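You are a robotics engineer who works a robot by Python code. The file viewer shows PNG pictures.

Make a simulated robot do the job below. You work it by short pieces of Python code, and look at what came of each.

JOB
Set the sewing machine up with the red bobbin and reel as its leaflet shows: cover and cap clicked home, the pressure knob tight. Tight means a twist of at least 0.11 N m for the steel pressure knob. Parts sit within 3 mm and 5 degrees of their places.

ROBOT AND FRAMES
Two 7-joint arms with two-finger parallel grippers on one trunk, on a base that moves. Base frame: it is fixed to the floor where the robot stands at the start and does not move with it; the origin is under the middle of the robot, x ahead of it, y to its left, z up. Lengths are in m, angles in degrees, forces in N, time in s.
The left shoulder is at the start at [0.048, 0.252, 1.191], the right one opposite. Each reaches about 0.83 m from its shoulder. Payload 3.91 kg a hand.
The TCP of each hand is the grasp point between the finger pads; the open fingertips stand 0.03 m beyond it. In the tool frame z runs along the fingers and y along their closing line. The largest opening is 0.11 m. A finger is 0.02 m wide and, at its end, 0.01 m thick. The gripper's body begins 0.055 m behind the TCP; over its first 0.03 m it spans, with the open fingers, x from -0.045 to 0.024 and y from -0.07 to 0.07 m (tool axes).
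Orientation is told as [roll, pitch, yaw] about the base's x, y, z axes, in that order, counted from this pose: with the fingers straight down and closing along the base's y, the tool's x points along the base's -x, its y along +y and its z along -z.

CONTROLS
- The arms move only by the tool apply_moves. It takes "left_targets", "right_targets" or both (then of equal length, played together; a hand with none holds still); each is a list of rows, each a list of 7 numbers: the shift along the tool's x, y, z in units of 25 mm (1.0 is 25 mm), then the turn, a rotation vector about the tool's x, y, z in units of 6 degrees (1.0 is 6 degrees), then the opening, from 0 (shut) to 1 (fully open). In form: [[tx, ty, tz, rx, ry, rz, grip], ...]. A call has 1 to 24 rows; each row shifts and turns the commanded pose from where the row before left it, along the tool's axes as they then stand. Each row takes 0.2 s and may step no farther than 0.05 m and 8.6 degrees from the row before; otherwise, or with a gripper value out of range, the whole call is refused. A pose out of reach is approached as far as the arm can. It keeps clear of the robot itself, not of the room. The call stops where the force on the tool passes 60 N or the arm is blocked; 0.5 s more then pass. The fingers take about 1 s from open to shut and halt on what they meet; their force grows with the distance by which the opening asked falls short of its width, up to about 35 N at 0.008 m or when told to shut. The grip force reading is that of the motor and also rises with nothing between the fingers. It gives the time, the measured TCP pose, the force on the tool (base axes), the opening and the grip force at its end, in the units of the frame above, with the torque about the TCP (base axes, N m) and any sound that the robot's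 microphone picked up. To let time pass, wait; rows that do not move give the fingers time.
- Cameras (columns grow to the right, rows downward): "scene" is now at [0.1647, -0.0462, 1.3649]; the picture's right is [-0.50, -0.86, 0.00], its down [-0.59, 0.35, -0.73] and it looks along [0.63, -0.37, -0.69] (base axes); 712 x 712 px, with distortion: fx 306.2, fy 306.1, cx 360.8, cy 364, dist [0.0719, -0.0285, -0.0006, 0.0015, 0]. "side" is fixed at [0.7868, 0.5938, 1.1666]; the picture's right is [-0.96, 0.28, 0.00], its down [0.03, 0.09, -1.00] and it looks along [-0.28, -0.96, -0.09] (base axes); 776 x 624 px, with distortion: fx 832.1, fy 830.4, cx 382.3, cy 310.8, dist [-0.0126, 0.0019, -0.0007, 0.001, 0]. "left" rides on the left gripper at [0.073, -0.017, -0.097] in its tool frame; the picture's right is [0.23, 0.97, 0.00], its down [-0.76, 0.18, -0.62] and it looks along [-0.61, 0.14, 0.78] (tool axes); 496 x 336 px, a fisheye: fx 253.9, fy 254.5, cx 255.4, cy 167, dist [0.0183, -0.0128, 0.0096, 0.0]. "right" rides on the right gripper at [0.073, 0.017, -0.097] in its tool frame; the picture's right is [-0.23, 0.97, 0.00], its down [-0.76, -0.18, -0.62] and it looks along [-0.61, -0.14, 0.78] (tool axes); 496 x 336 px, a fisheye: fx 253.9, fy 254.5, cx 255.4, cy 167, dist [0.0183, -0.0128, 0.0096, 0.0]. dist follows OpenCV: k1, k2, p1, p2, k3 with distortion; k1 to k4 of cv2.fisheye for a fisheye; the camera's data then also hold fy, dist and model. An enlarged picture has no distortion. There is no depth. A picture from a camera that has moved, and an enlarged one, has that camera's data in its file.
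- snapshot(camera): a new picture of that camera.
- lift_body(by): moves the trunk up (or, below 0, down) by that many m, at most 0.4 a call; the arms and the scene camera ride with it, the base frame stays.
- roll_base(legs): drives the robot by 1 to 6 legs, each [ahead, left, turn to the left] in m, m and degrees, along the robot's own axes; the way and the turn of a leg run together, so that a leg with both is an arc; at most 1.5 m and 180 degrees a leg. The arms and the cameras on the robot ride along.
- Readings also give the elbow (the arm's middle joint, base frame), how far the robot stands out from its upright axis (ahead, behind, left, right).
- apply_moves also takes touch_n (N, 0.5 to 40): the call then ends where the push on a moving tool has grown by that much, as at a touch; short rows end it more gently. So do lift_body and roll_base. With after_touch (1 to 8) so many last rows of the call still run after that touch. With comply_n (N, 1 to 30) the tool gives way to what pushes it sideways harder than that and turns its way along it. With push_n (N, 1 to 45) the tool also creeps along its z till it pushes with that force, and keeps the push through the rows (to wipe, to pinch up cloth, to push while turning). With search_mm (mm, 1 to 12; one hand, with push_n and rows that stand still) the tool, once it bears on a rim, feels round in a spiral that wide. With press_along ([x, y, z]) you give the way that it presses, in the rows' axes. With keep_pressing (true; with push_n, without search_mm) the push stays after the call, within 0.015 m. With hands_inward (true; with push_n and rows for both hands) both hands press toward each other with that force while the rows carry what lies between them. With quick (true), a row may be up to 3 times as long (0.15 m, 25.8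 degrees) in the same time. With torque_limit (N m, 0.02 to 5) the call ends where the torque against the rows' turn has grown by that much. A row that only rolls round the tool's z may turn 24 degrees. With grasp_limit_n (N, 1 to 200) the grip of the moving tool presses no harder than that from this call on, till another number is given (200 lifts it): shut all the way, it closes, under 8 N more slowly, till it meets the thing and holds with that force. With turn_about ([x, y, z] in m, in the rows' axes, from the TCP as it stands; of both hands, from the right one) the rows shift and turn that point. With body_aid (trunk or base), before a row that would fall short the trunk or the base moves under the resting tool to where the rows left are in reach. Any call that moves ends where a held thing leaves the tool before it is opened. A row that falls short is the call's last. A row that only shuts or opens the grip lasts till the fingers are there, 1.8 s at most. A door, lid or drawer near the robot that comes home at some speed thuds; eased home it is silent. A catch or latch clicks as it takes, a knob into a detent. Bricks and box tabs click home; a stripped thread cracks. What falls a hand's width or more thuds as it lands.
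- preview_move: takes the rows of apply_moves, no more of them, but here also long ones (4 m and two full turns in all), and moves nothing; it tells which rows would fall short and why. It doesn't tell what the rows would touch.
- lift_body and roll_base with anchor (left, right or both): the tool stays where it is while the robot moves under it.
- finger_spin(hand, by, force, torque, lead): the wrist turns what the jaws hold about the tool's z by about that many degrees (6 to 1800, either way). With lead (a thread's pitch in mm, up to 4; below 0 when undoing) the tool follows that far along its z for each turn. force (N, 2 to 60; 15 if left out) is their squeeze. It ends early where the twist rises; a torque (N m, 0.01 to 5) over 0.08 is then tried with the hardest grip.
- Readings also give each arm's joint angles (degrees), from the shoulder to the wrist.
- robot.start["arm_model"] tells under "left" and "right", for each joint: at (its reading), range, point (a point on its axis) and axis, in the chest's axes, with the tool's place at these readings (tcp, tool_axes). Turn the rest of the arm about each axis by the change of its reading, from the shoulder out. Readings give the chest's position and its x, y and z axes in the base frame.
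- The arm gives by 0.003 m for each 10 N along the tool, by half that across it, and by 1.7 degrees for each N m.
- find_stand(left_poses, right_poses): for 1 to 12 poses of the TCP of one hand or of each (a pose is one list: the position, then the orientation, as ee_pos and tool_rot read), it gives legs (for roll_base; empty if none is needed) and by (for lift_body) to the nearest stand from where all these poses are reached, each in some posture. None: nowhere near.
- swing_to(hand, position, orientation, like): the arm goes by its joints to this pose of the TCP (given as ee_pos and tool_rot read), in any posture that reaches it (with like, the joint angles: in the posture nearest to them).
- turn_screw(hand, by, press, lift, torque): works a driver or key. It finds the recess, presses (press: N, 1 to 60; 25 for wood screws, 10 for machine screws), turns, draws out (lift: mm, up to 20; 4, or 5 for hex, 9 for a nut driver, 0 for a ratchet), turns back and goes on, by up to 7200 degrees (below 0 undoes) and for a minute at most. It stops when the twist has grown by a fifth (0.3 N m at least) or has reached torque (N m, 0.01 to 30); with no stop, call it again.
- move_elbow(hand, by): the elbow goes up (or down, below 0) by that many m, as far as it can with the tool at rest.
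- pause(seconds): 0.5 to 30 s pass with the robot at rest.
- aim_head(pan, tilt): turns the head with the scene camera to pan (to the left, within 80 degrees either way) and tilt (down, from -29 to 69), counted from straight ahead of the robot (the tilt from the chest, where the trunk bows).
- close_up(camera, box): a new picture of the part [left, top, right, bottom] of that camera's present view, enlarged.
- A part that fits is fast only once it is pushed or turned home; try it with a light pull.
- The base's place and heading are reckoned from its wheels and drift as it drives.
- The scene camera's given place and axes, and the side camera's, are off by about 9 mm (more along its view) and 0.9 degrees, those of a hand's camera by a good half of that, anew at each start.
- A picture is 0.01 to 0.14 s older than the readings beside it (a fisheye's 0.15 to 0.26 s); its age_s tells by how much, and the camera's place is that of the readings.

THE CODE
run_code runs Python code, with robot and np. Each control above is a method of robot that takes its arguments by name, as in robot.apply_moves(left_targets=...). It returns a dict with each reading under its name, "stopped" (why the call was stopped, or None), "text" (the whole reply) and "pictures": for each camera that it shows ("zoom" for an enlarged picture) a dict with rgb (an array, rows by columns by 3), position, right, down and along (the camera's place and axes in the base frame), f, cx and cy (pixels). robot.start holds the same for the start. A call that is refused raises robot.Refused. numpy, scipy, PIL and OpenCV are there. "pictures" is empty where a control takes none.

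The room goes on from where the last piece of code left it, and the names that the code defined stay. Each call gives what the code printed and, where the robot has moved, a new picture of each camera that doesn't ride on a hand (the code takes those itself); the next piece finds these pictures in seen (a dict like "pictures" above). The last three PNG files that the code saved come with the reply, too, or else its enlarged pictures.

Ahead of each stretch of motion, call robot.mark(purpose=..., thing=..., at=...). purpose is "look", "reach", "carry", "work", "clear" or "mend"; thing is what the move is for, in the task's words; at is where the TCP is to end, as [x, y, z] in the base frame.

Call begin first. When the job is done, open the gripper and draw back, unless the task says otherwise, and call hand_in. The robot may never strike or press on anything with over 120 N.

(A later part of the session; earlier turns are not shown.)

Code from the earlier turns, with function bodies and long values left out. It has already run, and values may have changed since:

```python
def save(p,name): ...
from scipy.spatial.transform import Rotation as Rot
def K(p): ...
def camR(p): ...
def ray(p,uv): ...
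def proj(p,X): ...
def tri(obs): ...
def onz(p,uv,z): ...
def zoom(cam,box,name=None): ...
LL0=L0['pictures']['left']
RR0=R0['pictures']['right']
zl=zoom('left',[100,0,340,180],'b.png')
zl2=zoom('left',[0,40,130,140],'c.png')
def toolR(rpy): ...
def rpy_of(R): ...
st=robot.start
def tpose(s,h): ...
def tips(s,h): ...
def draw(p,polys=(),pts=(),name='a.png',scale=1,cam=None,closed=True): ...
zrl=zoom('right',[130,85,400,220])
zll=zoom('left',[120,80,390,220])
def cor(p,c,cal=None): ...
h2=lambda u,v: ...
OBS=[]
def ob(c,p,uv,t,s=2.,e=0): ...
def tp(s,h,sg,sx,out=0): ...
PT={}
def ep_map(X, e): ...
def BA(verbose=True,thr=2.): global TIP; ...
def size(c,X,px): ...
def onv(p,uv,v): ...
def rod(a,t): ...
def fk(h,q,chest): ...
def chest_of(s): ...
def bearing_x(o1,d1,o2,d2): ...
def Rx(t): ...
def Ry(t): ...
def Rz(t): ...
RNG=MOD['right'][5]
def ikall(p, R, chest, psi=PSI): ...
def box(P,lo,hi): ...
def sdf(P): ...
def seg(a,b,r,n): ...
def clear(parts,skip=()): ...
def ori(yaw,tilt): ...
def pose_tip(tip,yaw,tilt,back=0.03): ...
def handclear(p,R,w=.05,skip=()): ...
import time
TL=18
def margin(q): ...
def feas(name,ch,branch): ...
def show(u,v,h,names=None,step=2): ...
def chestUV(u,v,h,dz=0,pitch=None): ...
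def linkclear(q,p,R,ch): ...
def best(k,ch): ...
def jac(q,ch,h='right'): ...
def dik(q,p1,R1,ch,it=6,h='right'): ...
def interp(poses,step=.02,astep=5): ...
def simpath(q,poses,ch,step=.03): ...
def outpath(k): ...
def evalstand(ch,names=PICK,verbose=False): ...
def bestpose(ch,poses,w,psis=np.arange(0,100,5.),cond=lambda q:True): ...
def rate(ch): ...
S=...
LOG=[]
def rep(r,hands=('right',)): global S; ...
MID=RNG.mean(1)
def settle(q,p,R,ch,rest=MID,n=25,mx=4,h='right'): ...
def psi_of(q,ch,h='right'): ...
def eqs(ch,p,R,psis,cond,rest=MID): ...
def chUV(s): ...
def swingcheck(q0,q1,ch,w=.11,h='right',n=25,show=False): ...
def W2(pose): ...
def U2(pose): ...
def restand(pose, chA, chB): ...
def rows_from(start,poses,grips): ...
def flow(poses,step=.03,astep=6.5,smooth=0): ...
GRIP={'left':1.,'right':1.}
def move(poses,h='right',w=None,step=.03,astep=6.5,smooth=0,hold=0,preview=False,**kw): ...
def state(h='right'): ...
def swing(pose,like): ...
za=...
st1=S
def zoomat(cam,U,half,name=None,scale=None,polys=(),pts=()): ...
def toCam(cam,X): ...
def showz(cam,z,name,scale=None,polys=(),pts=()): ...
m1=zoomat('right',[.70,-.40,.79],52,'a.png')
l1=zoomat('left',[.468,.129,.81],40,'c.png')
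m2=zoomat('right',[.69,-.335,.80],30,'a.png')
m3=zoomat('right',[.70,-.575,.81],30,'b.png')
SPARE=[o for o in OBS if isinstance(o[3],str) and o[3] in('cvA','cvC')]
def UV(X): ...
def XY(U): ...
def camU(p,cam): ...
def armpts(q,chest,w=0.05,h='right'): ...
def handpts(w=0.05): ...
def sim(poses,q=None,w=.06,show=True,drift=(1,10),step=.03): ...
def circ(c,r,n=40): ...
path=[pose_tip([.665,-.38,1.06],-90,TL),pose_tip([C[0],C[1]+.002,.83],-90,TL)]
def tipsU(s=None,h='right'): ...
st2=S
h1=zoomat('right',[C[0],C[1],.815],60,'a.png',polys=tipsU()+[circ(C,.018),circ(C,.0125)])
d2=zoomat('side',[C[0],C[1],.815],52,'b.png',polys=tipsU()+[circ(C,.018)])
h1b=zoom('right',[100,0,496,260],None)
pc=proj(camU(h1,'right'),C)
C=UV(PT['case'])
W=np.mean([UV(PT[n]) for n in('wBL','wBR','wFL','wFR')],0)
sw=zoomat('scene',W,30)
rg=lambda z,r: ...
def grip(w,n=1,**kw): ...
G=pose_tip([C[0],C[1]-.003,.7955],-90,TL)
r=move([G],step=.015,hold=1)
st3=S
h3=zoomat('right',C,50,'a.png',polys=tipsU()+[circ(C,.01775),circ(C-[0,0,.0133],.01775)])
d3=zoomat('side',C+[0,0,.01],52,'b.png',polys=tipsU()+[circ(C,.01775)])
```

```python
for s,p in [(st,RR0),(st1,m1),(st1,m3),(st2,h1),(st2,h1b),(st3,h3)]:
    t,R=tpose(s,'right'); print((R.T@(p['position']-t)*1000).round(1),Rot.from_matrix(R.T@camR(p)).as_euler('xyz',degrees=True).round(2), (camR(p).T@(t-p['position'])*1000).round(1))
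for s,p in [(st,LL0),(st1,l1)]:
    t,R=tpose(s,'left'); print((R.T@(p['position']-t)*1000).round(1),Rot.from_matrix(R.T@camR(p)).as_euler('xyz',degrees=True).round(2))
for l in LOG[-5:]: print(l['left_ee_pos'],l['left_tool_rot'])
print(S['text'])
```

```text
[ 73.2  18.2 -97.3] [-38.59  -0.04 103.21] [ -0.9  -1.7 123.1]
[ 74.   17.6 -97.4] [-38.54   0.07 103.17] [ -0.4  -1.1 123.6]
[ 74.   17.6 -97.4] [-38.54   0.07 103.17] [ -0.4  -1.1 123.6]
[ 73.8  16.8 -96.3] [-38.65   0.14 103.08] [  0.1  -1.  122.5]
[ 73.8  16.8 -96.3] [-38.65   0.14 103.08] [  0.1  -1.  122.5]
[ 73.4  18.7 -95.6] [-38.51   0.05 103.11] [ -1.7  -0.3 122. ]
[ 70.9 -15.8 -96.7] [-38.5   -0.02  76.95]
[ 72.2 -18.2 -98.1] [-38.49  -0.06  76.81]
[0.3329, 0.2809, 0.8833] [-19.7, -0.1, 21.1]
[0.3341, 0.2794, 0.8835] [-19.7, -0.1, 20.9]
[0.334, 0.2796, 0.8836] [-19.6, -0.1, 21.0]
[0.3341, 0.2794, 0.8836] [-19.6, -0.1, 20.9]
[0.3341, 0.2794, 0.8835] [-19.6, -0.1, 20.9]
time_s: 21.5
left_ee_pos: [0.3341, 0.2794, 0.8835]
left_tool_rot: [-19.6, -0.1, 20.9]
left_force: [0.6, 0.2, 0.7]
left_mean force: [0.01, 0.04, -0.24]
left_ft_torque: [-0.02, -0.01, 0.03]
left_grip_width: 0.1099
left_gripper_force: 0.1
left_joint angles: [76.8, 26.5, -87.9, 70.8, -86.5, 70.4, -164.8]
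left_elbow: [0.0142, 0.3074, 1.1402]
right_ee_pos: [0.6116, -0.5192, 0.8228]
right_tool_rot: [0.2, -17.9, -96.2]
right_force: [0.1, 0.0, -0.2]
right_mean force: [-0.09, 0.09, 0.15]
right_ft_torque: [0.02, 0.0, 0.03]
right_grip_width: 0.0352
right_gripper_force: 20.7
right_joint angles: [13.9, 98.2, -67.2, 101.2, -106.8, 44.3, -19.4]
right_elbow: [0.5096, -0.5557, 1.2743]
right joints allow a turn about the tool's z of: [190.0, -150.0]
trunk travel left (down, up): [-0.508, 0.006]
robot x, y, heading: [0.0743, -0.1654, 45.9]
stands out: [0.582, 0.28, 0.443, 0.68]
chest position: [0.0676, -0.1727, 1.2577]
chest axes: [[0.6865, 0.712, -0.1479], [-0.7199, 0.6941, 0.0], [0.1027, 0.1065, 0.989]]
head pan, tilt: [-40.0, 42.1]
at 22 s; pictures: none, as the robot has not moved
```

```python
MOUNT={'right':(np.array([.0735,.0176,-.097]),Rot.from_euler('xyz',[-38.57,.05,103.14],degrees=True).as_matrix()),'left':(np.array([.072,-.017,-.0974]),Rot.from_euler('xyz',[-38.5,-.04,76.88],degrees=True).as_matrix())}
def fix(p,s,h):
    t,R=tpose(s,h); p.setdefault('given',(p['position'],p['right'],p['down'],p['along'])); p['position']=t+R@MOUNT[h][0]; p['right'],p['down'],p['along']=(R@MOUNT[h][1]).T; p['state']={k:v for k,v in s.items() if k!='pictures'}; return p
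for s,ps,h in [(st,[RR0,zrl],'right'),(st1,[m1,m2,m3,za],'right'),(st2,[h1,h1b],'right'),(st3,[h3],'right'),(st,[LL0,zl,zl2,zll],'left'),(st1,[l1],'left')]:
    for p in ps: fix(p,s,h)
def zoom(cam,box,name=None):
    p=robot.close_up(camera=cam,box=[int(b) for b in box])['pictures']['zoom']
    if cam in MOUNT: fix(p,S,cam)
    if name: save(p,name)
    return p
for uv,t in [((783,249),(1,1)),((197,374),(-1,1))]: ob('right',h3,h2(*uv),tp(st3,'right',*t),2,1)
for uv,t in [((317,411),(1,1)),((471,404),(-1,1))]: ob('side',d3,uv,tp(st3,'right',*t)+(1,),2,0)
BA(False)
for n in PT: print(n,UV(PT[n]))
C=UV(PT['case'])
showz('right',h3,'a.png',polys=tipsU()+[circ(C,.01775),circ(C-[0,0,.0133],.01775)])
```

```text
scene [-18.8   4.    2.6] [ 1.23 -0.84  0.39] +- [1.1 0.7 0.5] [0.08 0.12 0.05]
side [ 1.9 -2.8 -1. ] [-0.01 -0.23 -0.12] +- [1.5 1.4 1.8] [0.08 0.09 0.06]
left [-0.2 -3.6 -2.2] [-0.1  -0.74 -0.37] +- [0.3 0.4 0.5] [0.09 0.07 0.08]
right [-4.9 -4.4 -5.2] [-0.31 -0.55 -0.04] +- [0.2 0.3 0.5] [0.05 0.07 0.1 ]
tip [0.0096 0.03  ] ep {1: array([0., 0., 0.]), 0: array([ 0.0002,  0.0035, -0.024 ])} cost 50.201826008958434
res 9 side tip [4.1 0.1]
res 108 right tip [-4.7  0.6]
res 112 side tip [-4.2 -2.1]
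res 117 right reel [0.4 1.4]
res 122 right tip [ 5.8 -2.6]
bob [ 0.744  -0.5799  0.7981]
cap [ 0.7212 -0.344   0.8015]
knob [ 0.6625 -0.3334  0.8056]
lBL [ 0.4073 -0.2094  0.7859]
lBR [ 0.406  -0.6223  0.7925]
lTL [ 0.5555 -0.2064  1.0456]
lTR [ 0.5564 -0.628   1.0435]
mat1 [ 0.7981 -0.3017  0.787 ]
pinbase [ 0.5418 -0.0804  0.9876]
pintop [ 0.5417 -0.0801  1.0449]
ring [0.4697 0.1296 0.7989]
studtop [0.5428 0.1317 1.0024]
tBL [0.8319 0.2157 0.7745]
tFL [0.3929 0.2189 0.7769]
tFR [ 0.3823 -0.6287  0.7879]
teal [ 0.7533 -0.4068  0.8308]
wBL [0.498  0.1671 0.8156]
wBR [0.4966 0.0916 0.8159]
wFL [0.4426 0.1679 0.8153]
wFR [0.4418 0.092  0.8153]
case [ 0.6636 -0.4516  0.8015]
cvB [ 0.7904 -0.4986  0.7899]
cvD [ 0.7006 -0.5184  0.7907]
mat3 [ 0.6289 -0.6004  0.7862]
pFL [0.5044 0.159  0.8161]
pFR [0.5035 0.0994 0.8165]
reel [ 0.6494 -0.5771  0.8303]
tealbob [ 0.6686 -0.3959  0.799 ]
cvA [ 0.7485 -0.4622  0.7905]
at 22 s; pictures: a.png
```

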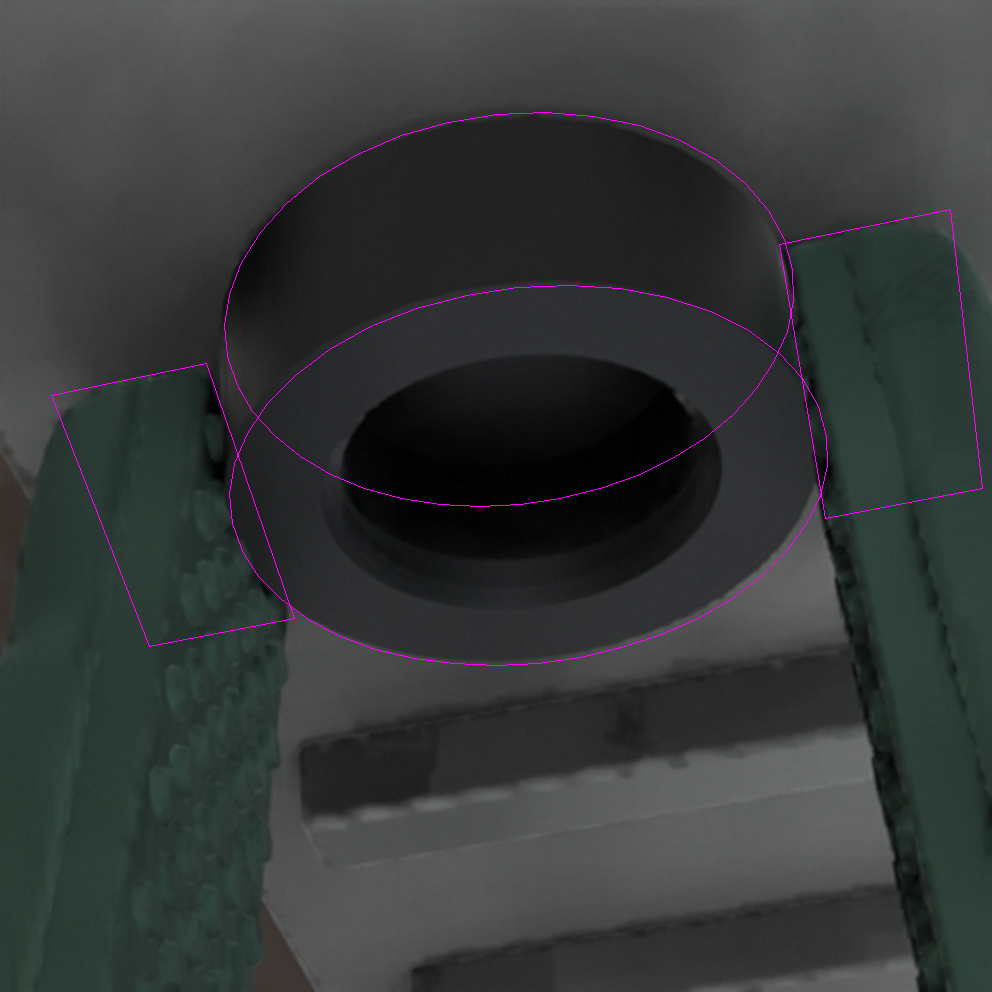

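```python
def held(P,s=None):
    p,R=U2(tpose(s or S,'right')); return R.T@(np.array(P)-p),R.T@np.array([0,0,1.])
def place(P,R,Hd): return np.array(P)-R@Hd[0],R
HC=held(C-[0.0003,-.0003,.0133]); print(HC)
ch=chUV(S)
for ex,yw in [([.68,-.28,1.04],-60),([.68,-.22,1.05],-40),([.66,-.15,1.08],-30)]:
    up=[pose_tip([C[0]+.005,C[1],.88],-90,TL),pose_tip([.68,-.38,1.0],(yw-90)/2,TL),pose_tip(ex,yw,TL)]
    qa=sim(up,w=.036,drift=(1,))
    for en in [[.44,.11,1.05],[.43,.12,.98],[.42,.12,.92]]:
        P=pose_tip(en,0,TL)
        for c_,qb,ps in eqs(ch,*P,[70],lambda q:q[1]<85 and q[5]>0 and q[2]<0): print('   ',ex,en,qb,ps,swingcheck(qa,qb,ch,.036))
```

```text
(array([0.0059, 0.0002, 0.0344]), array([-0.3074,  0.0033, -0.9516]))
 drift 1 [  1. 132. -26. 123. -80.  55. -43.] psi 37 (0.0507, 'fore', 'leaflet') (0.0417, 'hand', 'teal') margin 14 err 0.0
    [0.68, -0.28, 1.04] [0.44, 0.11, 1.05] [105.  25. -96. 110. -98.  98. -43.] 83 ((-0.0399, 'hand', 'pillar'), np.float64(0.119), np.float64(0.114))
    [0.68, -0.28, 1.04] [0.43, 0.12, 0.98] [ 100.   21. -103.  107. -104.   91.  -40.] 81 ((-0.0412, 'hand', 'pillar'), np.float64(0.129), np.float64(0.094))
    [0.68, -0.28, 1.04] [0.42, 0.12, 0.92] [  95.   18. -108.  104. -110.   86.  -38.] 80 ((-0.0413, 'hand', 'pillar'), np.float64(0.138), np.float64(0.07))
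 drift 1 [ -4. 133. -14. 124. -83.  55. -53.] psi 40 (0.0507, 'fore', 'leaflet') (0.0417, 'hand', 'teal') margin 14 err 0.0
    [0.68, -0.22, 1.05] [0.44, 0.11, 1.05] [105.  25. -96. 110. -98.  98. -43.] 83 ((-0.03, 'hand', 'arm'), np.float64(0.111), np.float64(0.109))
    [0.68, -0.22, 1.05] [0.43, 0.12, 0.98] [ 100.   21. -103.  107. -104.   91.  -40.] 81 ((-0.0382, 'hand', 'pillar'), np.float64(0.125), np.float64(0.081))
    [0.68, -0.22, 1.05] [0.42, 0.12, 0.92] [  95.   18. -108.  104. -110.   86.  -38.] 80 ((-0.0441, 'hand', 'pillar'), np.float64(0.138), np.float64(0.06))
 drift 1 [-10. 141.  -2. 123. -75.  54. -58.] psi 36 (0.0507, 'fore', 'leaflet') (0.0417, 'hand', 'teal') margin 6 err 0.0
    [0.66, -0.15, 1.08] [0.44, 0.11, 1.05] [105.  25. -96. 110. -98.  98. -43.] 83 ((-0.0292, 'hand', 'arm'), np.float64(0.112), np.float64(0.092))
    [0.66, -0.15, 1.08] [0.43, 0.12, 0.98] [ 100.   21. -103.  107. -104.   91.  -40.] 81 ((-0.0306, 'hand', 'arm'), np.float64(0.138), np.float64(0.065))
    [0.66, -0.15, 1.08] [0.42, 0.12, 0.92] [  95.   18. -108.  104. -110.   86.  -38.] 80 ((-0.0389, 'hand', 'pillar'), np.float64(0.158), np.float64(0.048))
at 22 s; pictures: none, as the robot has not moved
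```

```python
t0=time.time(); res=[]
EX=[([.67,-.45,1.0],-80),([.66,-.45,1.08],-80),([.64,-.42,1.12],-70),([.68,-.36,1.1],-70),([.66,-.25,1.12],-50),([.6,-.05,1.12],-20),([.55,.08,1.12],0),([.67,-.43,.92],-90)]
EN=[([.64,-.15,1.12],-20),([.6,-.05,1.12],-10),([.56,.02,1.1],0),([.5,.08,1.1],0),([.44,.11,1.1],0),([.44,.11,1.15],0)]
QB=[]
for en,y2 in EN:
    q,ps=ikall(*pose_tip(en,y2,TL),ch,np.arange(40,101,10.))
    QB+=[(en,y2,p,qq) for qq,p in zip(q,ps) if qq[1]<85 and qq[5]>0 and qq[2]<0 and margin(qq)>5]
for ex,yw in EX:
    up=[pose_tip([C[0]+.005,C[1],.88],-90,TL)]+([pose_tip([.68,-.3,1.07],-50,TL)] if ex[1]>-.3 else [])+[pose_tip(ex,yw,TL)]
    qa=sim(up,w=.036,drift=(1,))
    rr=[(swingcheck(qa,qb,ch,.036,n=13),ex,yw,en,p,qb.round()) for en,y2,p,qb in QB]
    for r in sorted(rr,key=lambda r:-min(r[0][0][0],.07)+r[0][2])[:4]: print('    ',r)
print(time.time()-t0)
```

```text
drift 1 [  6. 136. -60. 120. -75.  35. -47.] psi 18 (0.0507, 'fore', 'leaflet') (0.0417, 'hand', 'teal') margin 11 err 0.0
     (((-0.0018, 'hand', 'leaflet'), np.float64(0.121), np.float64(0.06)), [0.67, -0.45, 1.0], -80, [0.64, -0.15, 1.12], np.float64(90.0), array([ 134.,   79., -114.,  128.,  -94.,  103.,  -63.]))
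     (((-0.0146, 'hand', 'wheel'), np.float64(0.126), np.float64(0.074)), [0.67, -0.45, 1.0], -80, [0.6, -0.05, 1.12], np.float64(90.0), array([112.,  62., -92., 123., -95., 105., -59.]))
     (((-0.0124, 'hand', 'wheel'), np.float64(0.144), np.float64(0.086)), [0.67, -0.45, 1.0], -80, [0.6, -0.05, 1.12], np.float64(80.0), array([ 129.,   60., -112.,  123.,  -90.,   96.,  -59.]))
     (((-0.0241, 'hand', 'pillar'), np.float64(0.139), np.float64(0.096)), [0.67, -0.45, 1.0], -80, [0.56, 0.02, 1.1], np.float64(90.0), array([106.,  50., -89., 119., -98., 103., -61.]))
 drift 1 [ 19. 145. -60. 122. -67.  47. -58.] psi 26 (0.0507, 'fore', 'leaflet') (0.0417, 'hand', 'teal') margin 2 err 0.0
     (((0.0157, 'elbow', 'side'), np.float64(0.13), np.float64(0.103)), [0.66, -0.45, 1.08], -80, [0.64, -0.15, 1.12], np.float64(90.0), array([ 134.,   79., -114.,  128.,  -94.,  103.,  -63.]))
     (((0.0013, 'hand', 'wheel'), np.float64(0.129), np.float64(0.109)), [0.66, -0.45, 1.08], -80, [0.6, -0.05, 1.12], np.float64(90.0), array([112.,  62., -92., 123., -95., 105., -59.]))
     (((-0.0131, 'hand', 'wheel'), np.float64(0.146), np.float64(0.123)), [0.66, -0.45, 1.08], -80, [0.6, -0.05, 1.12], np.float64(80.0), array([ 129.,   60., -112.,  123.,  -90.,   96.,  -59.]))
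     (((-0.0084, 'hand', 'arm'), np.float64(0.139), np.float64(0.13)), [0.66, -0.45, 1.08], -80, [0.56, 0.02, 1.1], np.float64(90.0), array([106.,  50., -89., 119., -98., 103., -61.]))
 drift 1 [ 35. 145. -54. 128. -74.  63. -59.] psi 43 (0.0507, 'fore', 'leaflet') (0.0365, 'hand', 'leaflet') margin 2 err 0.0
     (((0.0253, 'elbow', 'side'), np.float64(0.104), np.float64(0.104)), [0.64, -0.42, 1.12], -70, [0.6, -0.05, 1.12], np.float64(90.0), array([112.,  62., -92., 123., -95., 105., -59.]))
     (((0.0028, 'hand', 'wheel'), np.float64(0.114), np.float64(0.101)), [0.64, -0.42, 1.12], -70, [0.56, 0.02, 1.1], np.float64(90.0), array([106.,  50., -89., 119., -98., 103., -61.]))
     (((0.0049, 'elbow', 'side'), np.float64(0.107), np.float64(0.104)), [0.64, -0.42, 1.12], -70, [0.64, -0.15, 1.12], np.float64(90.0), array([ 134.,   79., -114.,  128.,  -94.,  103.,  -63.]))
     (((0.0119, 'hand', 'leaflet'), np.float64(0.118), np.float64(0.118)), [0.64, -0.42, 1.12], -70, [0.6, -0.05, 1.12], np.float64(80.0), array([ 129.,   60., -112.,  123.,  -90.,   96.,  -59.]))
 drift 1 [ 17. 140. -42. 122. -69.  58. -54.] psi 35 (0.0507, 'fore', 'leaflet') (0.0417, 'hand', 'teal') margin 7 err 0.0
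     (((0.0248, 'elbow', 'side'), np.float64(0.103), np.float64(0.088)), [0.68, -0.36, 1.1], -70, [0.64, -0.15, 1.12], np.float64(90.0), array([ 134.,   79., -114.,  128.,  -94.,  103.,  -63.]))
     (((0.0197, 'hand', 'wheel'), np.float64(0.104), np.float64(0.095)), [0.68, -0.36, 1.1], -70, [0.6, -0.05, 1.12], np.float64(90.0), array([112.,  62., -92., 123., -95., 105., -59.]))
     (((0.0006, 'hand', 'wheel'), np.float64(0.12), np.float64(0.108)), [0.68, -0.36, 1.1], -70, [0.6, -0.05, 1.12], np.float64(80.0), array([ 129.,   60., -112.,  123.,  -90.,   96.,  -59.]))
     (((-0.0094, 'hand', 'wheel'), np.float64(0.116), np.float64(0.116)), [0.68, -0.36, 1.1], -70, [0.56, 0.02, 1.1], np.float64(90.0), array([106.,  50., -89., 119., -98., 103., -61.]))
 drift 1 [ 11. 136. -19. 126. -72.  65. -54.] psi 43 (0.0507, 'fore', 'leaflet') (0.0417, 'hand', 'teal') margin 11 err 0.0
     (((0.0354, 'elbow', 'side'), np.float64(0.076), np.float64(0.071)), [0.66, -0.25, 1.12], -50, [0.64, -0.15, 1.12], np.float64(90.0), array([ 134.,   79., -114.,  128.,  -94.,  103.,  -63.]))
     (((0.035, 'hand', 'leaflet'), np.float64(0.079), np.float64(0.078)), [0.66, -0.25, 1.12], -50, [0.6, -0.05, 1.12], np.float64(90.0), array([112.,  62., -92., 123., -95., 105., -59.]))
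     (((0.0211, 'hand', 'wheel'), np.float64(0.092), np.float64(0.079)), [0.66, -0.25, 1.12], -50, [0.56, 0.02, 1.1], np.float64(90.0), array([106.,  50., -89., 119., -98., 103., -61.]))
     (((0.0288, 'hand', 'wheel'), np.float64(0.091), np.float64(0.089)), [0.66, -0.25, 1.12], -50, [0.6, -0.05, 1.12], np.float64(80.0), array([ 129.,   60., -112.,  123.,  -90.,   96.,  -59.]))
 drift 1 [-18. 146.  21. 121. -69.  63. -57.] psi 40 (0.0507, 'fore', 'leaflet') (0.0417, 'hand', 'teal') margin 1 err 0.0
     (((0.0627, 'hand', 'pin'), np.float64(0.196), np.float64(0.052)), [0.6, -0.05, 1.12], -20, [0.6, -0.05, 1.12], np.float64(90.0), array([112.,  62., -92., 123., -95., 105., -59.]))
     (((0.0416, 'elbow', 'side'), np.float64(0.132), np.float64(0.045)), [0.6, -0.05, 1.12], -20, [0.64, -0.15, 1.12], np.float64(90.0), array([ 134.,   79., -114.,  128.,  -94.,  103.,  -63.]))
     (((0.0394, 'hand', 'pin'), np.float64(0.141), np.float64(0.051)), [0.6, -0.05, 1.12], -20, [0.44, 0.11, 1.15], np.float64(40.0), array([ 147.,   13., -129.,  107.,  -62.,   70.,  -56.]))
     (((0.0382, 'hand', 'pin'), np.float64(0.147), np.float64(0.055)), [0.6, -0.05, 1.12], -20, [0.44, 0.11, 1.15], np.float64(50.0), array([ 140.,   18., -121.,  107.,  -69.,   78.,  -52.]))
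 drift 1 [-48. 146.  60. 107. -82.  82. -62.] psi 63 (0.0507, 'fore', 'leaflet') (0.0417, 'hand', 'teal') margin 1 err 0.0001
     (((0.0547, 'elbow', 'side'), np.float64(0.167), np.float64(0.028)), [0.55, 0.08, 1.12], 0, [0.64, -0.15, 1.12], np.float64(90.0), array([ 134.,   79., -114.,  128.,  -94.,  103.,  -63.]))
     (((0.0624, 'hand', 'back'), np.float64(0.225), np.float64(0.041)), [0.55, 0.08, 1.12], 0, [0.6, -0.05, 1.12], np.float64(90.0), array([112.,  62., -92., 123., -95., 105., -59.]))
     (((0.0589, 'hand', 'back'), np.float64(0.227), np.float64(0.05)), [0.55, 0.08, 1.12], 0, [0.6, -0.05, 1.12], np.float64(80.0), array([ 129.,   60., -112.,  123.,  -90.,   96.,  -59.]))
     (((0.0484, 'hand', 'back'), np.float64(0.302), np.float64(0.05)), [0.55, 0.08, 1.12], 0, [0.44, 0.11, 1.15], np.float64(40.0), array([ 147.,   13., -129.,  107.,  -62.,   70.,  -56.]))
 drift 1 [ -2. 122. -52. 114. -86.  39. -26.] psi 23 (0.0507, 'fore', 'leaflet') (0.0417, 'hand', 'teal') margin 25 err 0.0
     (((0.0022, 'hand', 'wheel'), np.float64(0.093), np.float64(0.009)), [0.67, -0.43, 0.92], -90, [0.64, -0.15, 1.12], np.float64(90.0), array([ 134.,   79., -114.,  128.,  -94.,  103.,  -63.]))
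     (((-0.0078, 'hand', 'pillar'), np.float64(0.106), np.float64(0.028)), [0.67, -0.43, 0.92], -90, [0.6, -0.05, 1.12], np.float64(90.0), array([112.,  62., -92., 123., -95., 105., -59.]))
     (((-0.0253, 'hand', 'pillar'), np.float64(0.124), np.float64(0.037)), [0.67, -0.43, 0.92], -90, [0.6, -0.05, 1.12], np.float64(80.0), array([ 129.,   60., -112.,  123.,  -90.,   96.,  -59.]))
     (((-0.034, 'hand', 'pillar'), np.float64(0.146), np.float64(0.048)), [0.67, -0.43, 0.92], -90, [0.6, -0.05, 1.12], np.float64(70.0), array([ 143.,   56., -129.,  123.,  -86.,   86.,  -59.]))
3.6361076831817627
at 22 s; pictures: none, as the robot has not moved
```

```python
from scipy.optimize import minimize
def swingcost(q0,q1,ch,w,n=11):
    q0=np.array(q0,float);q1=np.array(q1,float); PP=[];T=[];Z=[]
    for t in np.linspace(0,1,n):
        q=q0+t*(q1-q0); p,R,J,A=fk('right',q,ch); T.append(p); Z.append(R[2])
        tip=p+.035*R[:,2]; f=(J[4]-J[5])/np.linalg.norm(J[4]-J[5])
        PP.append([[*tip,.03+w/4],[*(p-.07*R[:,2]),.06],[*(p+R@[.081,.019,-.106]),.023],[*J[5],.05],[*(J[5]+.11*f),.065],[*J[3],.055]])
    PP=np.array(PP); PP=np.concatenate([PP[:-1]*a+PP[1:]*(1-a) for a in(0,.33,.66)])
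    d=np.min(list(sdf(PP[...,:3]).values()),0)-PP[...,3]; T=np.array(T)
    dd=T[-1]-T[0]; s=np.clip((T-T[0])@dd/(dd@dd+1e-9),0,1); dev=np.linalg.norm(T-T[0]-s[:,None]*dd,axis=1).max(); sink=min(T[0,2],T[-1,2])-T[:,2].min()
    Z=np.array(Z); tilt=np.degrees(np.arccos(np.clip(Z@Z[0],-1,1))).max()
    return 300*(np.maximum(0,.05-d)**2).sum()+20*max(0,sink-.02)+20*max(0,dev-.15)+np.linalg.norm(np.diff(T,axis=0),axis=1).sum()*.7+np.abs(q1-q0).max()/500+tilt/150
def findmid(qa,qb,w,x0=(100,92,-85,125,-90,100,-55)):
    f=lambda q: swingcost(qa,q,ch,w)+swingcost(q,qb,ch,w)+.05*np.maximum(0,7-np.minimum(q-RNG[:,0],RNG[:,1]-q)).sum()
    s=minimize(f,np.array(x0,float),method='Nelder-Mead',options=dict(maxfev=900,initial_simplex=np.r_[[x0],np.array(x0)+8*np.eye(7)]))
    return s.x
t0=time.time()
for ex,yw in [([.67,-.44,.88],-90),([.68,-.42,.97],-80),([.68,-.38,1.04],-70)]:
  qa=sim([pose_tip(ex,yw,TL)],w=.036,drift=(0,),show=False)
  for en in [[.44,.125,1.0],[.43,.125,.93]]:
    qb=eqs(ch,*pose_tip(en,0,TL),[70],lambda q:q[1]<85 and q[5]>0 and q[2]<0)[0][1]
    qm=findmid(qa,qb,.04); p,R,_,_=fk('right',qm,ch)
    print(ex,en,qm.round(),(p+.03*R[:,2]).round(3),rpy_of(R).round(),swingcheck(qa,qm,ch,.04),swingcheck(qm,qb,ch,.04))
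print(time.time()-t0)
```

```text
[0.67, -0.44, 0.88] [0.44, 0.125, 1.0] [  34.   68.   22.  120.  -85.  108. -131.] [ 0.644 -0.126  1.226] [ 26. -22.  32.] ((0.0533, 'elbow', 'leaflet'), np.float64(0.127), np.float64(0.0)) ((0.0322, 'elbow', 'leaflet'), np.float64(0.042), np.float64(0.0))
[0.67, -0.44, 0.88] [0.43, 0.125, 0.93] [  33.  122.   14.  137.  -17.   37. -124.] [ 0.393 -0.03   1.354] [59. -5. 27.] ((0.0515, 'hand', 'wheel'), np.float64(0.15), np.float64(0.0)) ((0.0562, 'hand', 'dial'), np.float64(0.12), np.float64(0.0))
[0.68, -0.42, 0.97] [0.44, 0.125, 1.0] [  92.   57.  -13.  121.  -73.  108. -108.] [ 0.513 -0.056  1.387] [ 39. -30.  37.] ((0.0557, 'hand', 'leaflet'), np.float64(0.15), np.float64(0.001)) ((0.0581, 'hand', 'arm'), np.float64(0.072), np.float64(0.0))
[0.68, -0.42, 0.97] [0.43, 0.125, 0.93] [  40.   67.   24.  125.  -82.  108. -119.] [ 0.615 -0.123  1.266] [ 33. -25.  24.] ((0.0557, 'hand', 'leaflet'), np.float64(0.118), np.float64(0.0)) ((0.0353, 'elbow', 'leaflet'), np.float64(0.07), np.float64(0.0))
[0.68, -0.38, 1.04] [0.44, 0.125, 1.0] [110.  60. -33. 130. -62. 107. -93.] [ 0.445 -0.08   1.352] [ 26. -25.  40.] ((0.059, 'elbow', 'side'), np.float64(0.115), np.float64(0.002)) ((0.0581, 'hand', 'arm'), np.float64(0.062), np.float64(0.0))
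[0.68, -0.38, 1.04] [0.43, 0.125, 0.93] [111.  55. -19. 137. -61. 107. -99.] [ 0.401 -0.101  1.38 ] [ 24. -43.  55.] ((0.0594, 'hand', 'leaflet'), np.float64(0.135), np.float64(0.001)) ((0.0562, 'hand', 'dial'), np.float64(0.102), np.float64(0.0))
23.477728128433228
at 22 s; pictures: none, as the robot has not moved
```

```python
import itertools
MIDS=[]
for u_,v_,z_,y_ in itertools.product((.58,.62,.66,.70),(-.27,-.22,-.17,-.12,-.07),(1.08,1.12,1.16,1.2),(-40,-10,20)):
    q,ps=ikall(*pose_tip([u_,v_,z_],y_,TL),ch,np.arange(70,111,5.))
    MIDS+=[((u_,v_,z_),y_,p,qq) for qq,p in zip(q,ps) if 55<qq[1]<110 and qq[5]>0 and margin(qq)>6 and qq[0]>40]
print(len(MIDS)); t0=time.time()
QE=[(en,eqs(ch,*pose_tip(en,0,TL),[70],lambda q:q[1]<85 and q[5]>0 and q[2]<0)[0][1]) for en in ([.44,.125,1.03],[.43,.125,.97])]
c2=np.array([[swingcost(m[3],qb,ch,.04,7) for en,qb in QE] for m in MIDS])
for ex,yw in [([.665,-.45,.85],-90),([.67,-.44,.92],-90),([.68,-.42,.99],-80)]:
    qa=sim([pose_tip(ex,yw,TL)],w=.036,drift=(0,),show=False)
    c1=np.array([swingcost(qa,m[3],ch,.04,7) for m in MIDS])
    for j in range(2):
        for i in np.argsort(c1+c2[:,j])[:2]:
            m=MIDS[i]; print(ex,QE[j][0],m[:3],m[3].round(),swingcheck(qa,m[3],ch,.04),swingcheck(m[3],QE[j][1],ch,.04))
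print(time.time()-t0)
```

```text
657
[0.665, -0.45, 0.85] [0.44, 0.125, 1.03] ((0.66, -0.17, 1.2), 20, np.float64(105.0)) [ 143.   87. -104.  124.  -89.  107. -114.] ((0.0439, 'hand', 'teal'), np.float64(0.091), np.float64(0.0)) ((0.0663, 'hand', 'arm'), np.float64(0.068), np.float64(0.0))
[0.665, -0.45, 0.85] [0.44, 0.125, 1.03] ((0.66, -0.22, 1.16), 20, np.float64(110.0)) [ 139.  100. -102.  130.  -94.  107. -120.] ((0.0442, 'hand', 'teal'), np.float64(0.063), np.float64(0.0)) ((0.0645, 'hand', 'arm'), np.float64(0.085), np.float64(0.0))
[0.665, -0.45, 0.85] [0.43, 0.125, 0.97] ((0.66, -0.17, 1.2), 20, np.float64(105.0)) [ 143.   87. -104.  124.  -89.  107. -114.] ((0.0439, 'hand', 'teal'), np.float64(0.091), np.float64(0.0)) ((0.0216, 'hand', 'arm'), np.float64(0.077), np.float64(0.0))
[0.665, -0.45, 0.85] [0.43, 0.125, 0.97] ((0.7, -0.17, 1.2), -10, np.float64(95.0)) [ 158.   79. -128.  115.  -91.  106.  -89.] ((0.0437, 'hand', 'teal'), np.float64(0.11), np.float64(0.0)) ((0.02, 'hand', 'arm'), np.float64(0.081), np.float64(0.0))
[0.67, -0.44, 0.92] [0.44, 0.125, 1.03] ((0.66, -0.12, 1.2), 20, np.float64(105.0)) [ 108.   78.  -70.  120.  -92.  108. -109.] ((0.0507, 'hand', 'leaflet'), np.float64(0.082), np.float64(0.001)) ((0.0672, 'hand', 'arm'), np.float64(0.043), np.float64(0.0))
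[0.67, -0.44, 0.92] [0.44, 0.125, 1.03] ((0.66, -0.17, 1.2), 20, np.float64(105.0)) [ 143.   87. -104.  124.  -89.  107. -114.] ((0.0454, 'hand', 'leaflet'), np.float64(0.082), np.float64(0.0)) ((0.0663, 'hand', 'arm'), np.float64(0.068), np.float64(0.0))
[0.67, -0.44, 0.92] [0.43, 0.125, 0.97] ((0.66, -0.17, 1.2), 20, np.float64(105.0)) [ 143.   87. -104.  124.  -89.  107. -114.] ((0.0454, 'hand', 'leaflet'), np.float64(0.082), np.float64(0.0)) ((0.0216, 'hand', 'arm'), np.float64(0.077), np.float64(0.0))
[0.67, -0.44, 0.92] [0.43, 0.125, 0.97] ((0.7, -0.17, 1.2), -10, np.float64(95.0)) [ 158.   79. -128.  115.  -91.  106.  -89.] ((0.0486, 'hand', 'leaflet'), np.float64(0.108), np.float64(0.006)) ((0.02, 'hand', 'arm'), np.float64(0.081), np.float64(0.0))
[0.68, -0.42, 0.99] [0.44, 0.125, 1.03] ((0.66, -0.12, 1.2), 20, np.float64(105.0)) [ 108.   78.  -70.  120.  -92.  108. -109.] ((0.0543, 'elbow', 'side'), np.float64(0.071), np.float64(0.006)) ((0.0672, 'hand', 'arm'), np.float64(0.043), np.float64(0.0))
[0.68, -0.42, 0.99] [0.44, 0.125, 1.03] ((0.66, -0.17, 1.2), 20, np.float64(105.0)) [ 143.   87. -104.  124.  -89.  107. -114.] ((0.0338, 'elbow', 'side'), np.float64(0.076), np.float64(0.005)) ((0.0663, 'hand', 'arm'), np.float64(0.068), np.float64(0.0))
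[0.68, -0.42, 0.99] [0.43, 0.125, 0.97] ((0.66, -0.17, 1.2), 20, np.float64(105.0)) [ 143.   87. -104.  124.  -89.  107. -114.] ((0.0338, 'elbow', 'side'), np.float64(0.076), np.float64(0.005)) ((0.0216, 'hand', 'arm'), np.float64(0.077), np.float64(0.0))
[0.68, -0.42, 0.99] [0.43, 0.125, 0.97] ((0.62, -0.17, 1.2), 20, np.float64(105.0)) [ 143.   87. -102.  131.  -85.  108. -106.] ((0.034, 'elbow', 'side'), np.float64(0.078), np.float64(0.004)) ((0.0255, 'hand', 'arm'), np.float64(0.075), np.float64(0.0))
6.263132810592651
at 22 s; pictures: none, as the robot has not moved
```

```python
def near(P,like):
    q,ps=ikall(*P,chUV(S),np.arange(-30,120,.25)); return q[np.linalg.norm(q-like,axis=1).argmin()]
PM=pose_tip([.66,-.155,1.18],0,TL); QM=near(PM,[140,85,-105,124,-90,105,-95])
PE=pose_tip([.44,.125,1.03],0,TL); QEN=QE[0][1]
def safeswing(P,like,lim=.03):
    q1=near(P,like); c=swingcheck(S['right_joint angles'],q1,chUV(S),S['right_grip_width']); print('swing',q1.round(),c)
    assert c[0][0]>lim and c[1]<.19 and c[2]<.04
    r=swing(P,q1); assert not r['stopped']; return r
lift=pose_tip([.665,-.448,.86],-90,TL); qa=sim([lift],w=.036)
print(QM,swingcheck(qa,QM,ch,.036),swingcheck(QM,QEN,ch,.036))
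assert min(swingcheck(qa,QM,ch,.036)[0][0],swingcheck(QM,QEN,ch,.036)[0][0])>.035
robot.mark(purpose='carry',thing='bobbin case',at=XY(place([.469,.129,.796],ori(0,TL),HC)[0]).tolist())
move([lift],step=.025)
safeswing(PM,QM)
hm=zoom('right',[100,0,400,230],'a.png')
```

```text
drift 1 [ -1. 111. -55. 109. -97.  40. -21.] psi 26 (0.0452, 'fore', 'leaflet') (0.0407, 'hand', 'teal') margin 35 err 0.0
 drift 10 [ -6. 113. -52. 109. -95.  37. -20.] psi 23 (0.0511, 'fore', 'leaflet') (0.0407, 'hand', 'teal') margin 34 err 0.0
[ 139.0357   82.059  -107.2249  123.7558  -91.12    106.8109  -89.812 ] ((0.0413, 'hand', 'leaflet'), np.float64(0.092), np.float64(0.0)) ((0.0651, 'hand', 'arm'), np.float64(0.06), np.float64(0.0))
t 22.7 stopped: None {"right joints allow a turn about the tool's z of": [190.0, -150.0]}
   {'ee_pos': [0.6163, -0.5117, 0.8894], 'tool_rot': [-0.1, -17.9, -95.9], 'force': [0.9, 0.3, 0.0], 'ft_torque': [0.0, 0.0, 0.02], 'grip_width': 0.0352, 'gripper_force': 20.7, 'joint angles': [15.7, 107.9, -65.1, 108.8, -99.8, 46.9, -22.8], 'elbow': [0.5022, -0.5556, 1.3326]}
   chest [0.0676, -0.1726, 1.2577] travel [-0.508, 0.006]
   uv tcp [ 0.6669 -0.4384  0.8894] tip [ 0.6669 -0.4476  0.8609] rpy [ -0.1 -17.9 -89.8] psi 34.7 (0.0632, 'wrist', 'leaflet') (0.0509, 'hand', 'teal')
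swing [ 139.   82. -107.  124.  -91.  107.  -90.] ((0.044, 'hand', 'wheel'), np.float64(0.093), np.float64(0.0))
t 27.7 stopped: None {}
   {'ee_pos': [0.6304, -0.2272, 1.2081], 'tool_rot': [0.0, -18.0, -6.4], 'force': [-0.1, 0.3, -0.7], 'ft_torque': [0.0, 0.0, 0.0], 'grip_width': 0.0352, 'gripper_force': 20.6, 'joint angles': [133.1, 82.2, -100.7, 123.7, -91.5, 107.7, -89.6], 'elbow': [0.543, -0.5134, 1.2915]}
   chest [0.0678, -0.1724, 1.2574] travel [-0.508, 0.006]
   uv tcp [ 0.6505 -0.154   1.2081] tip [ 0.6598 -0.154   1.1796] rpy [ -0.  -18.   -0.3] psi 99.0 (0.1401, 'shoulder', 'frame') (0.1453, 'hand', 'back')
at 28 s; pictures: scene, side, a.png
```

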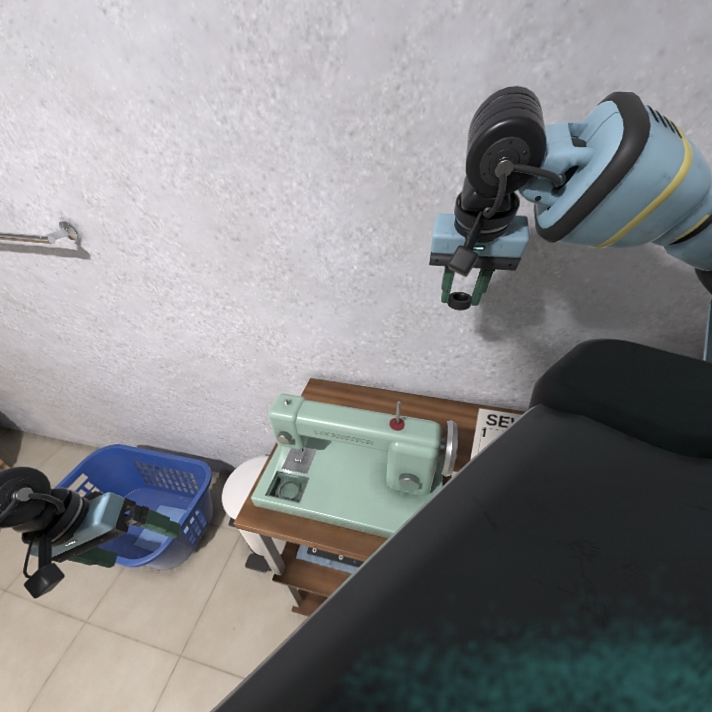

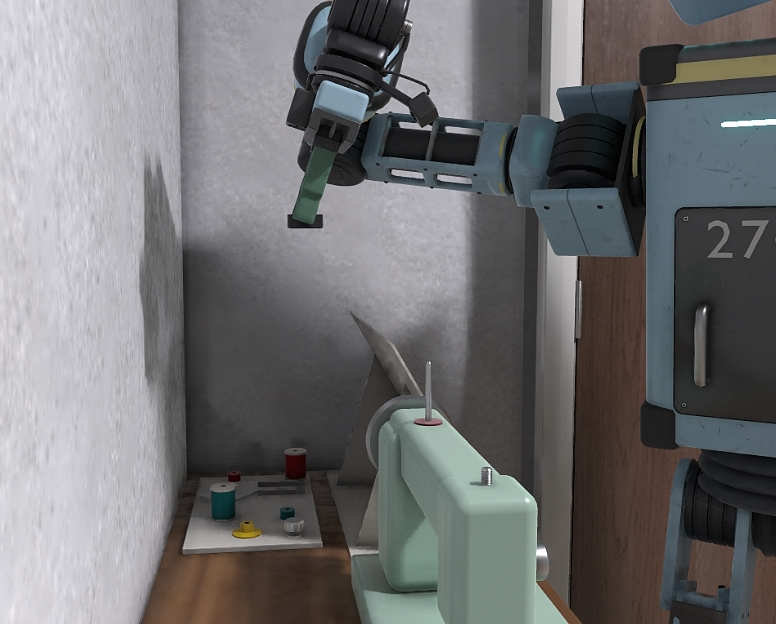

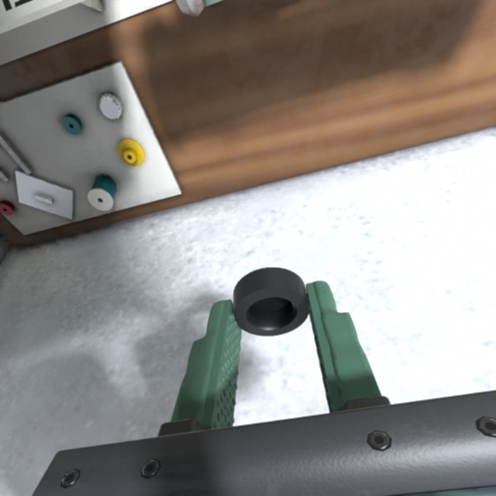

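```python
st4=S
RL=[l for l in LOG]
print([ (i,l['time_s']) for i,l in enumerate(LOG)])
def settlew(q,p,R,ch,Wt,n=25,h='right',g=.4):
    q=np.array(q,float)
    for _ in range(n):
        J=jac(q,ch,h)[2]; nv=np.linalg.svd(J)[2][-1]; s=np.clip(g*nv@(Wt*(MID-q)),-8,8)
        if abs(s)<.05: break
        q2,e=dik(q+s*nv,p,R,ch,2,h)
        if margin(q2)<1.5 and margin(q2)<margin(q): break
        q=q2
    return q
span=RNG[:,1]-RNG[:,0]
for i,h in [(1,'left'),(1,'right'),(2,'left'),(6,'right'),(7,'right'),(9,'right')]:
    l=LOG[i]; q=np.array(l[h+'_joint angles']); c=chest_of(l); p,R,_,_=fk(h,q,c); print(i,h,q)
    for k in(0,1,2): print('     k',k,settlew(q,p,R,c,(250/span)**k,60,h).round(1))
for i in (6,7,9):
    a,b=LOG[i-1],LOG[i]; q=np.array(a['right_joint angles']); c=chUV(b)
    for pp,RR in interp([fk('right',q,c)[:2]]+([path[0]] if i==6 else [])+[fk('right',b['right_joint angles'],c)[:2]],.005): q,e=dik(q,pp,RR,c)
    print('minnorm',i,q.round(1),b['right_joint angles'])
Pt=U2(tpose(S,'right')); T_=Pt[0]+.03*Pt[1][:,2]
d4=zoomat('side',T_,52,'a.png',polys=tipsU()); s4=zoomat('scene',T_,59,'b.png',polys=tipsU()); h4=zoomat('right',[.72,-.42,.8],50,'c.png',pts=[UV(PT[n]) for n in PT if UV(PT[n])[1]<-.3])
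```

```text
[(0, 2.3), (1, 3.6), (2, 6.6), (3, 12.3), (4, 14.4), (5, 15.5), (6, 18.7), (7, 20.0), (8, 21.5), (9, 22.7), (10, 27.7)]
1 left [ 117.     4.   -73.9   71.7  -76.6  111.6 -106.9]
     k 0 [ 119.3    4.6  -77.6   71.7  -73.5  109.1 -107.6]
     k 1 [ 120.8    4.9  -79.8   71.7  -71.6  107.6 -108.1]
     k 2 [ 122.5    5.1  -82.5   71.7  -69.3  105.8 -108.8]
1 right [ 20.2 119.1   1.9 123.7 121.9 -86.2  29.9]
     k 0 [ 19.7 115.    4.9 123.7 119.8 -90.   32.2]
     k 1 [ 19.3 113.6   6.1 123.7 119.2 -91.3  32.9]
     k 2 [ 18.4 111.    8.6 123.7 117.9 -93.8  34.3]
2 left [  76.6   26.4  -87.9   70.7  -86.5   70.2 -164.7]
     k 0 [  75.8   26.4  -86.4   70.7  -87.6   71.  -164.7]
     k 1 [  76.1   26.4  -87.    70.7  -87.2   70.7 -164.7]
     k 2 [  76.8   26.4  -88.2   70.7  -86.2   70.  -164.7]
6 right [  15.5  103.2  -66.1  106.3 -103.7   46.7  -20.2]
     k 0 [  -6.3  106.7  -50.5  106.3 -100.5   39.8  -18. ]
     k 1 [   3.   104.8  -56.8  106.3 -102.    43.1  -19. ]
     k 2 [  10.7  103.7  -62.4  106.3 -103.1   45.4  -19.8]
7 right [  14.    98.1  -67.1  101.  -106.1   44.6  -20.2]
     k 0 [  -5.5   99.9  -51.   101.  -104.3   40.9  -18.7]
     k 1 [   2.7   99.   -57.6  101.  -105.1   42.7  -19.4]
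     k 2 [   9.8   98.4  -63.5  101.  -105.8   43.9  -19.9]
9 right [ 15.7 107.9 -65.1 108.8 -99.8  46.9 -22.8]
     k 0 [ -7.1 112.9 -51.1 108.8 -94.8  37.  -20.9]
     k 1 [  3.4 110.1 -57.1 108.8 -97.4  42.  -21.8]
     k 2 [ 11.6 108.5 -62.4 108.8 -99.1  45.4 -22.5]
minnorm 6 [  14.2  103.3  -65.1  106.3 -103.5   46.4  -20.1] [15.5, 103.2, -66.1, 106.3, -103.7, 46.7, -20.2]
minnorm 7 [  14.3   98.1  -67.3  101.  -106.1   44.6  -20.2] [14.0, 98.1, -67.1, 101.0, -106.1, 44.6, -20.2]
minnorm 9 [ 16.1 107.8 -65.4 108.8 -99.9  47.  -22.8] [15.7, 107.9, -65.1, 108.8, -99.8, 46.9, -22.8]
at 28 s; pictures: a.png, b.png, c.png
```

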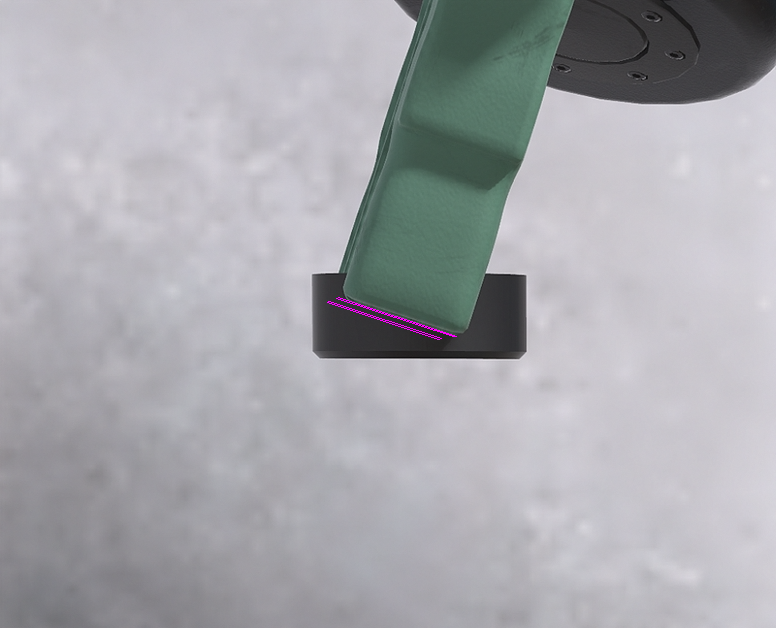

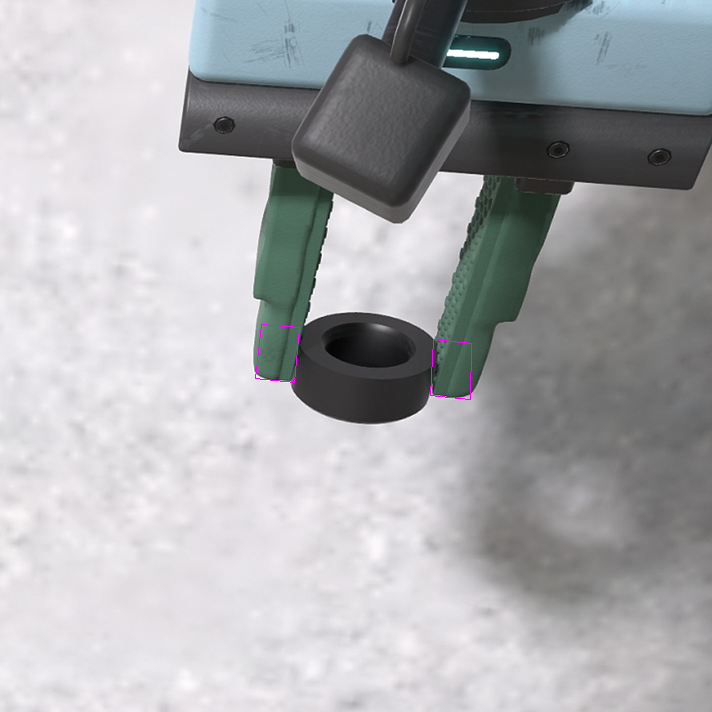

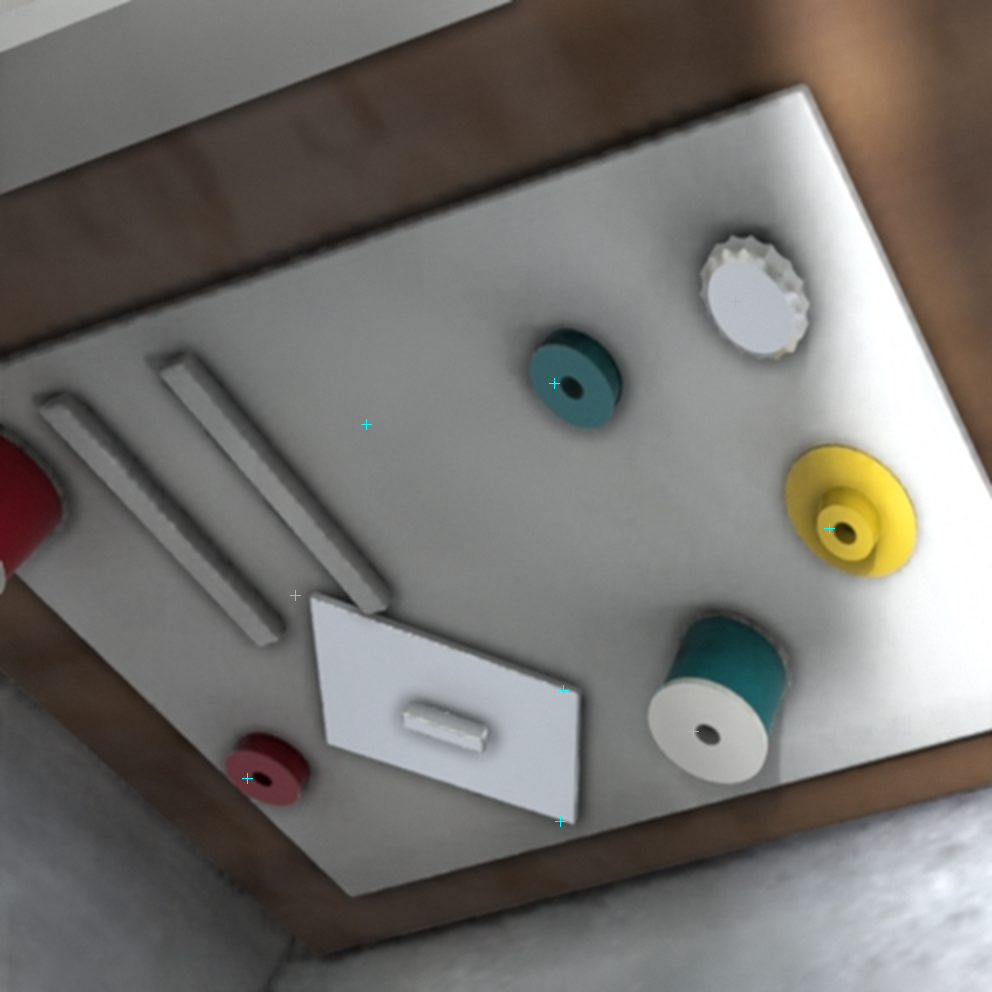

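```python
WT=(250/span)**2
def settle(q,p,R,ch,rest=None,n=25,mx=4,h='right'): return settlew(q,p,R,ch,WT,n,h)
for n,uv in [('knob',(752,307)),('cap',(845,533)),('tealbob',(571,387)),('teal',(707,734)),('bob',(262,779)),('cvA',(578,693)),('cvB',(575,824)),('cvD',(311,597)),('cvC',(328,743))]: ob('right',h4,h2(*uv),n,2,1)
OBS.append(SPARE[1])
ob('scene',s4,(293,381),tp(st4,'right',1,1),2,1); ob('scene',s4,(433,396),tp(st4,'right',-1,1),2,1)
ob('side',d4,(468,335),tp(st4,'right',1,1,1)+(1,),3,0); ob('side',d4,(341,297),tp(st4,'right',1,-1,0)+(1,),3,0)
QEN=eqs(chUV(S),*PE,[70],lambda q:q[1]<85 and q[5]>0 and q[2]<0)[0][1]; print(QEN)
QEN=near(PE,[112,19,-110,109,-92,86,-42])
sim([pose_tip([.452,.129,.86],0,TL),pose_tip([.472,.129,.835],0,TL),pose_tip([.473,.129,.80],0,TL)],QEN,.036,drift=(0,10))
safeswing(PE,QEN)
st5=S; W=np.mean([UV(PT[n]) for n in('wBL','wBR','wFL','wFR')],0)
WP=lambda:[UV(PT[n]) for n in('wBL','wBR','wFL','wFR','pFL','pFR','studtop','pintop','pinbase')]
T_=U2(tpose(S,'right')); T_=T_[0]+.03*T_[1][:,2]
h5=zoomat('right',W,50,'a.png',pts=WP()); h5b=zoomat('right',UV(PT['studtop']),35,'b.png',pts=WP()); d5=zoomat('side',T_,52,'c.png',polys=tipsU())
```

```text
[105.  22. -99. 107. -99.  95. -44.]
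 drift 0 [  90.   15. -123.   87. -113.   67.  -43.] psi 68 (0.0333, 'fore', 'arm') (0.0103, 'hand', 'dial') margin 24 err 0.0
 drift 10 [  78.   20. -105.   87. -124.   79.  -50.] psi 86 (0.0118, 'fore', 'arm') (0.0103, 'hand', 'dial') margin 22 err 0.0
swing [ 113.   20. -110.  107.  -93.   86.  -43.] ((0.0658, 'hand', 'arm'), np.float64(0.055), np.float64(0.0))
t 30.7 stopped: None {}
   {'ee_pos': [0.4419, 0.0737, 1.0585], 'tool_rot': [0.0, -18.1, -6.1], 'force': [-0.3, 0.2, 0.3], 'ft_torque': [-0.03, 0.02, 0.0], 'grip_width': 0.0352, 'gripper_force': 20.2, 'joint angles': [112.9, 20.3, -109.0, 106.8, -93.4, 86.2, -42.7], 'elbow': [0.5426, -0.1691, 1.3244]}
   chest [0.0679, -0.1725, 1.2573] travel [-0.508, 0.006]
   uv tcp [0.431  0.1251 1.0585] tip [0.4403 0.1251 1.03  ] rpy [  0.  -18.1   0. ] psi 70.9 (0.14, 'shoulder', 'frame') (0.0719, 'hand', 'arm')
at 31 s; pictures: scene, side, a.png, b.png, c.png
```

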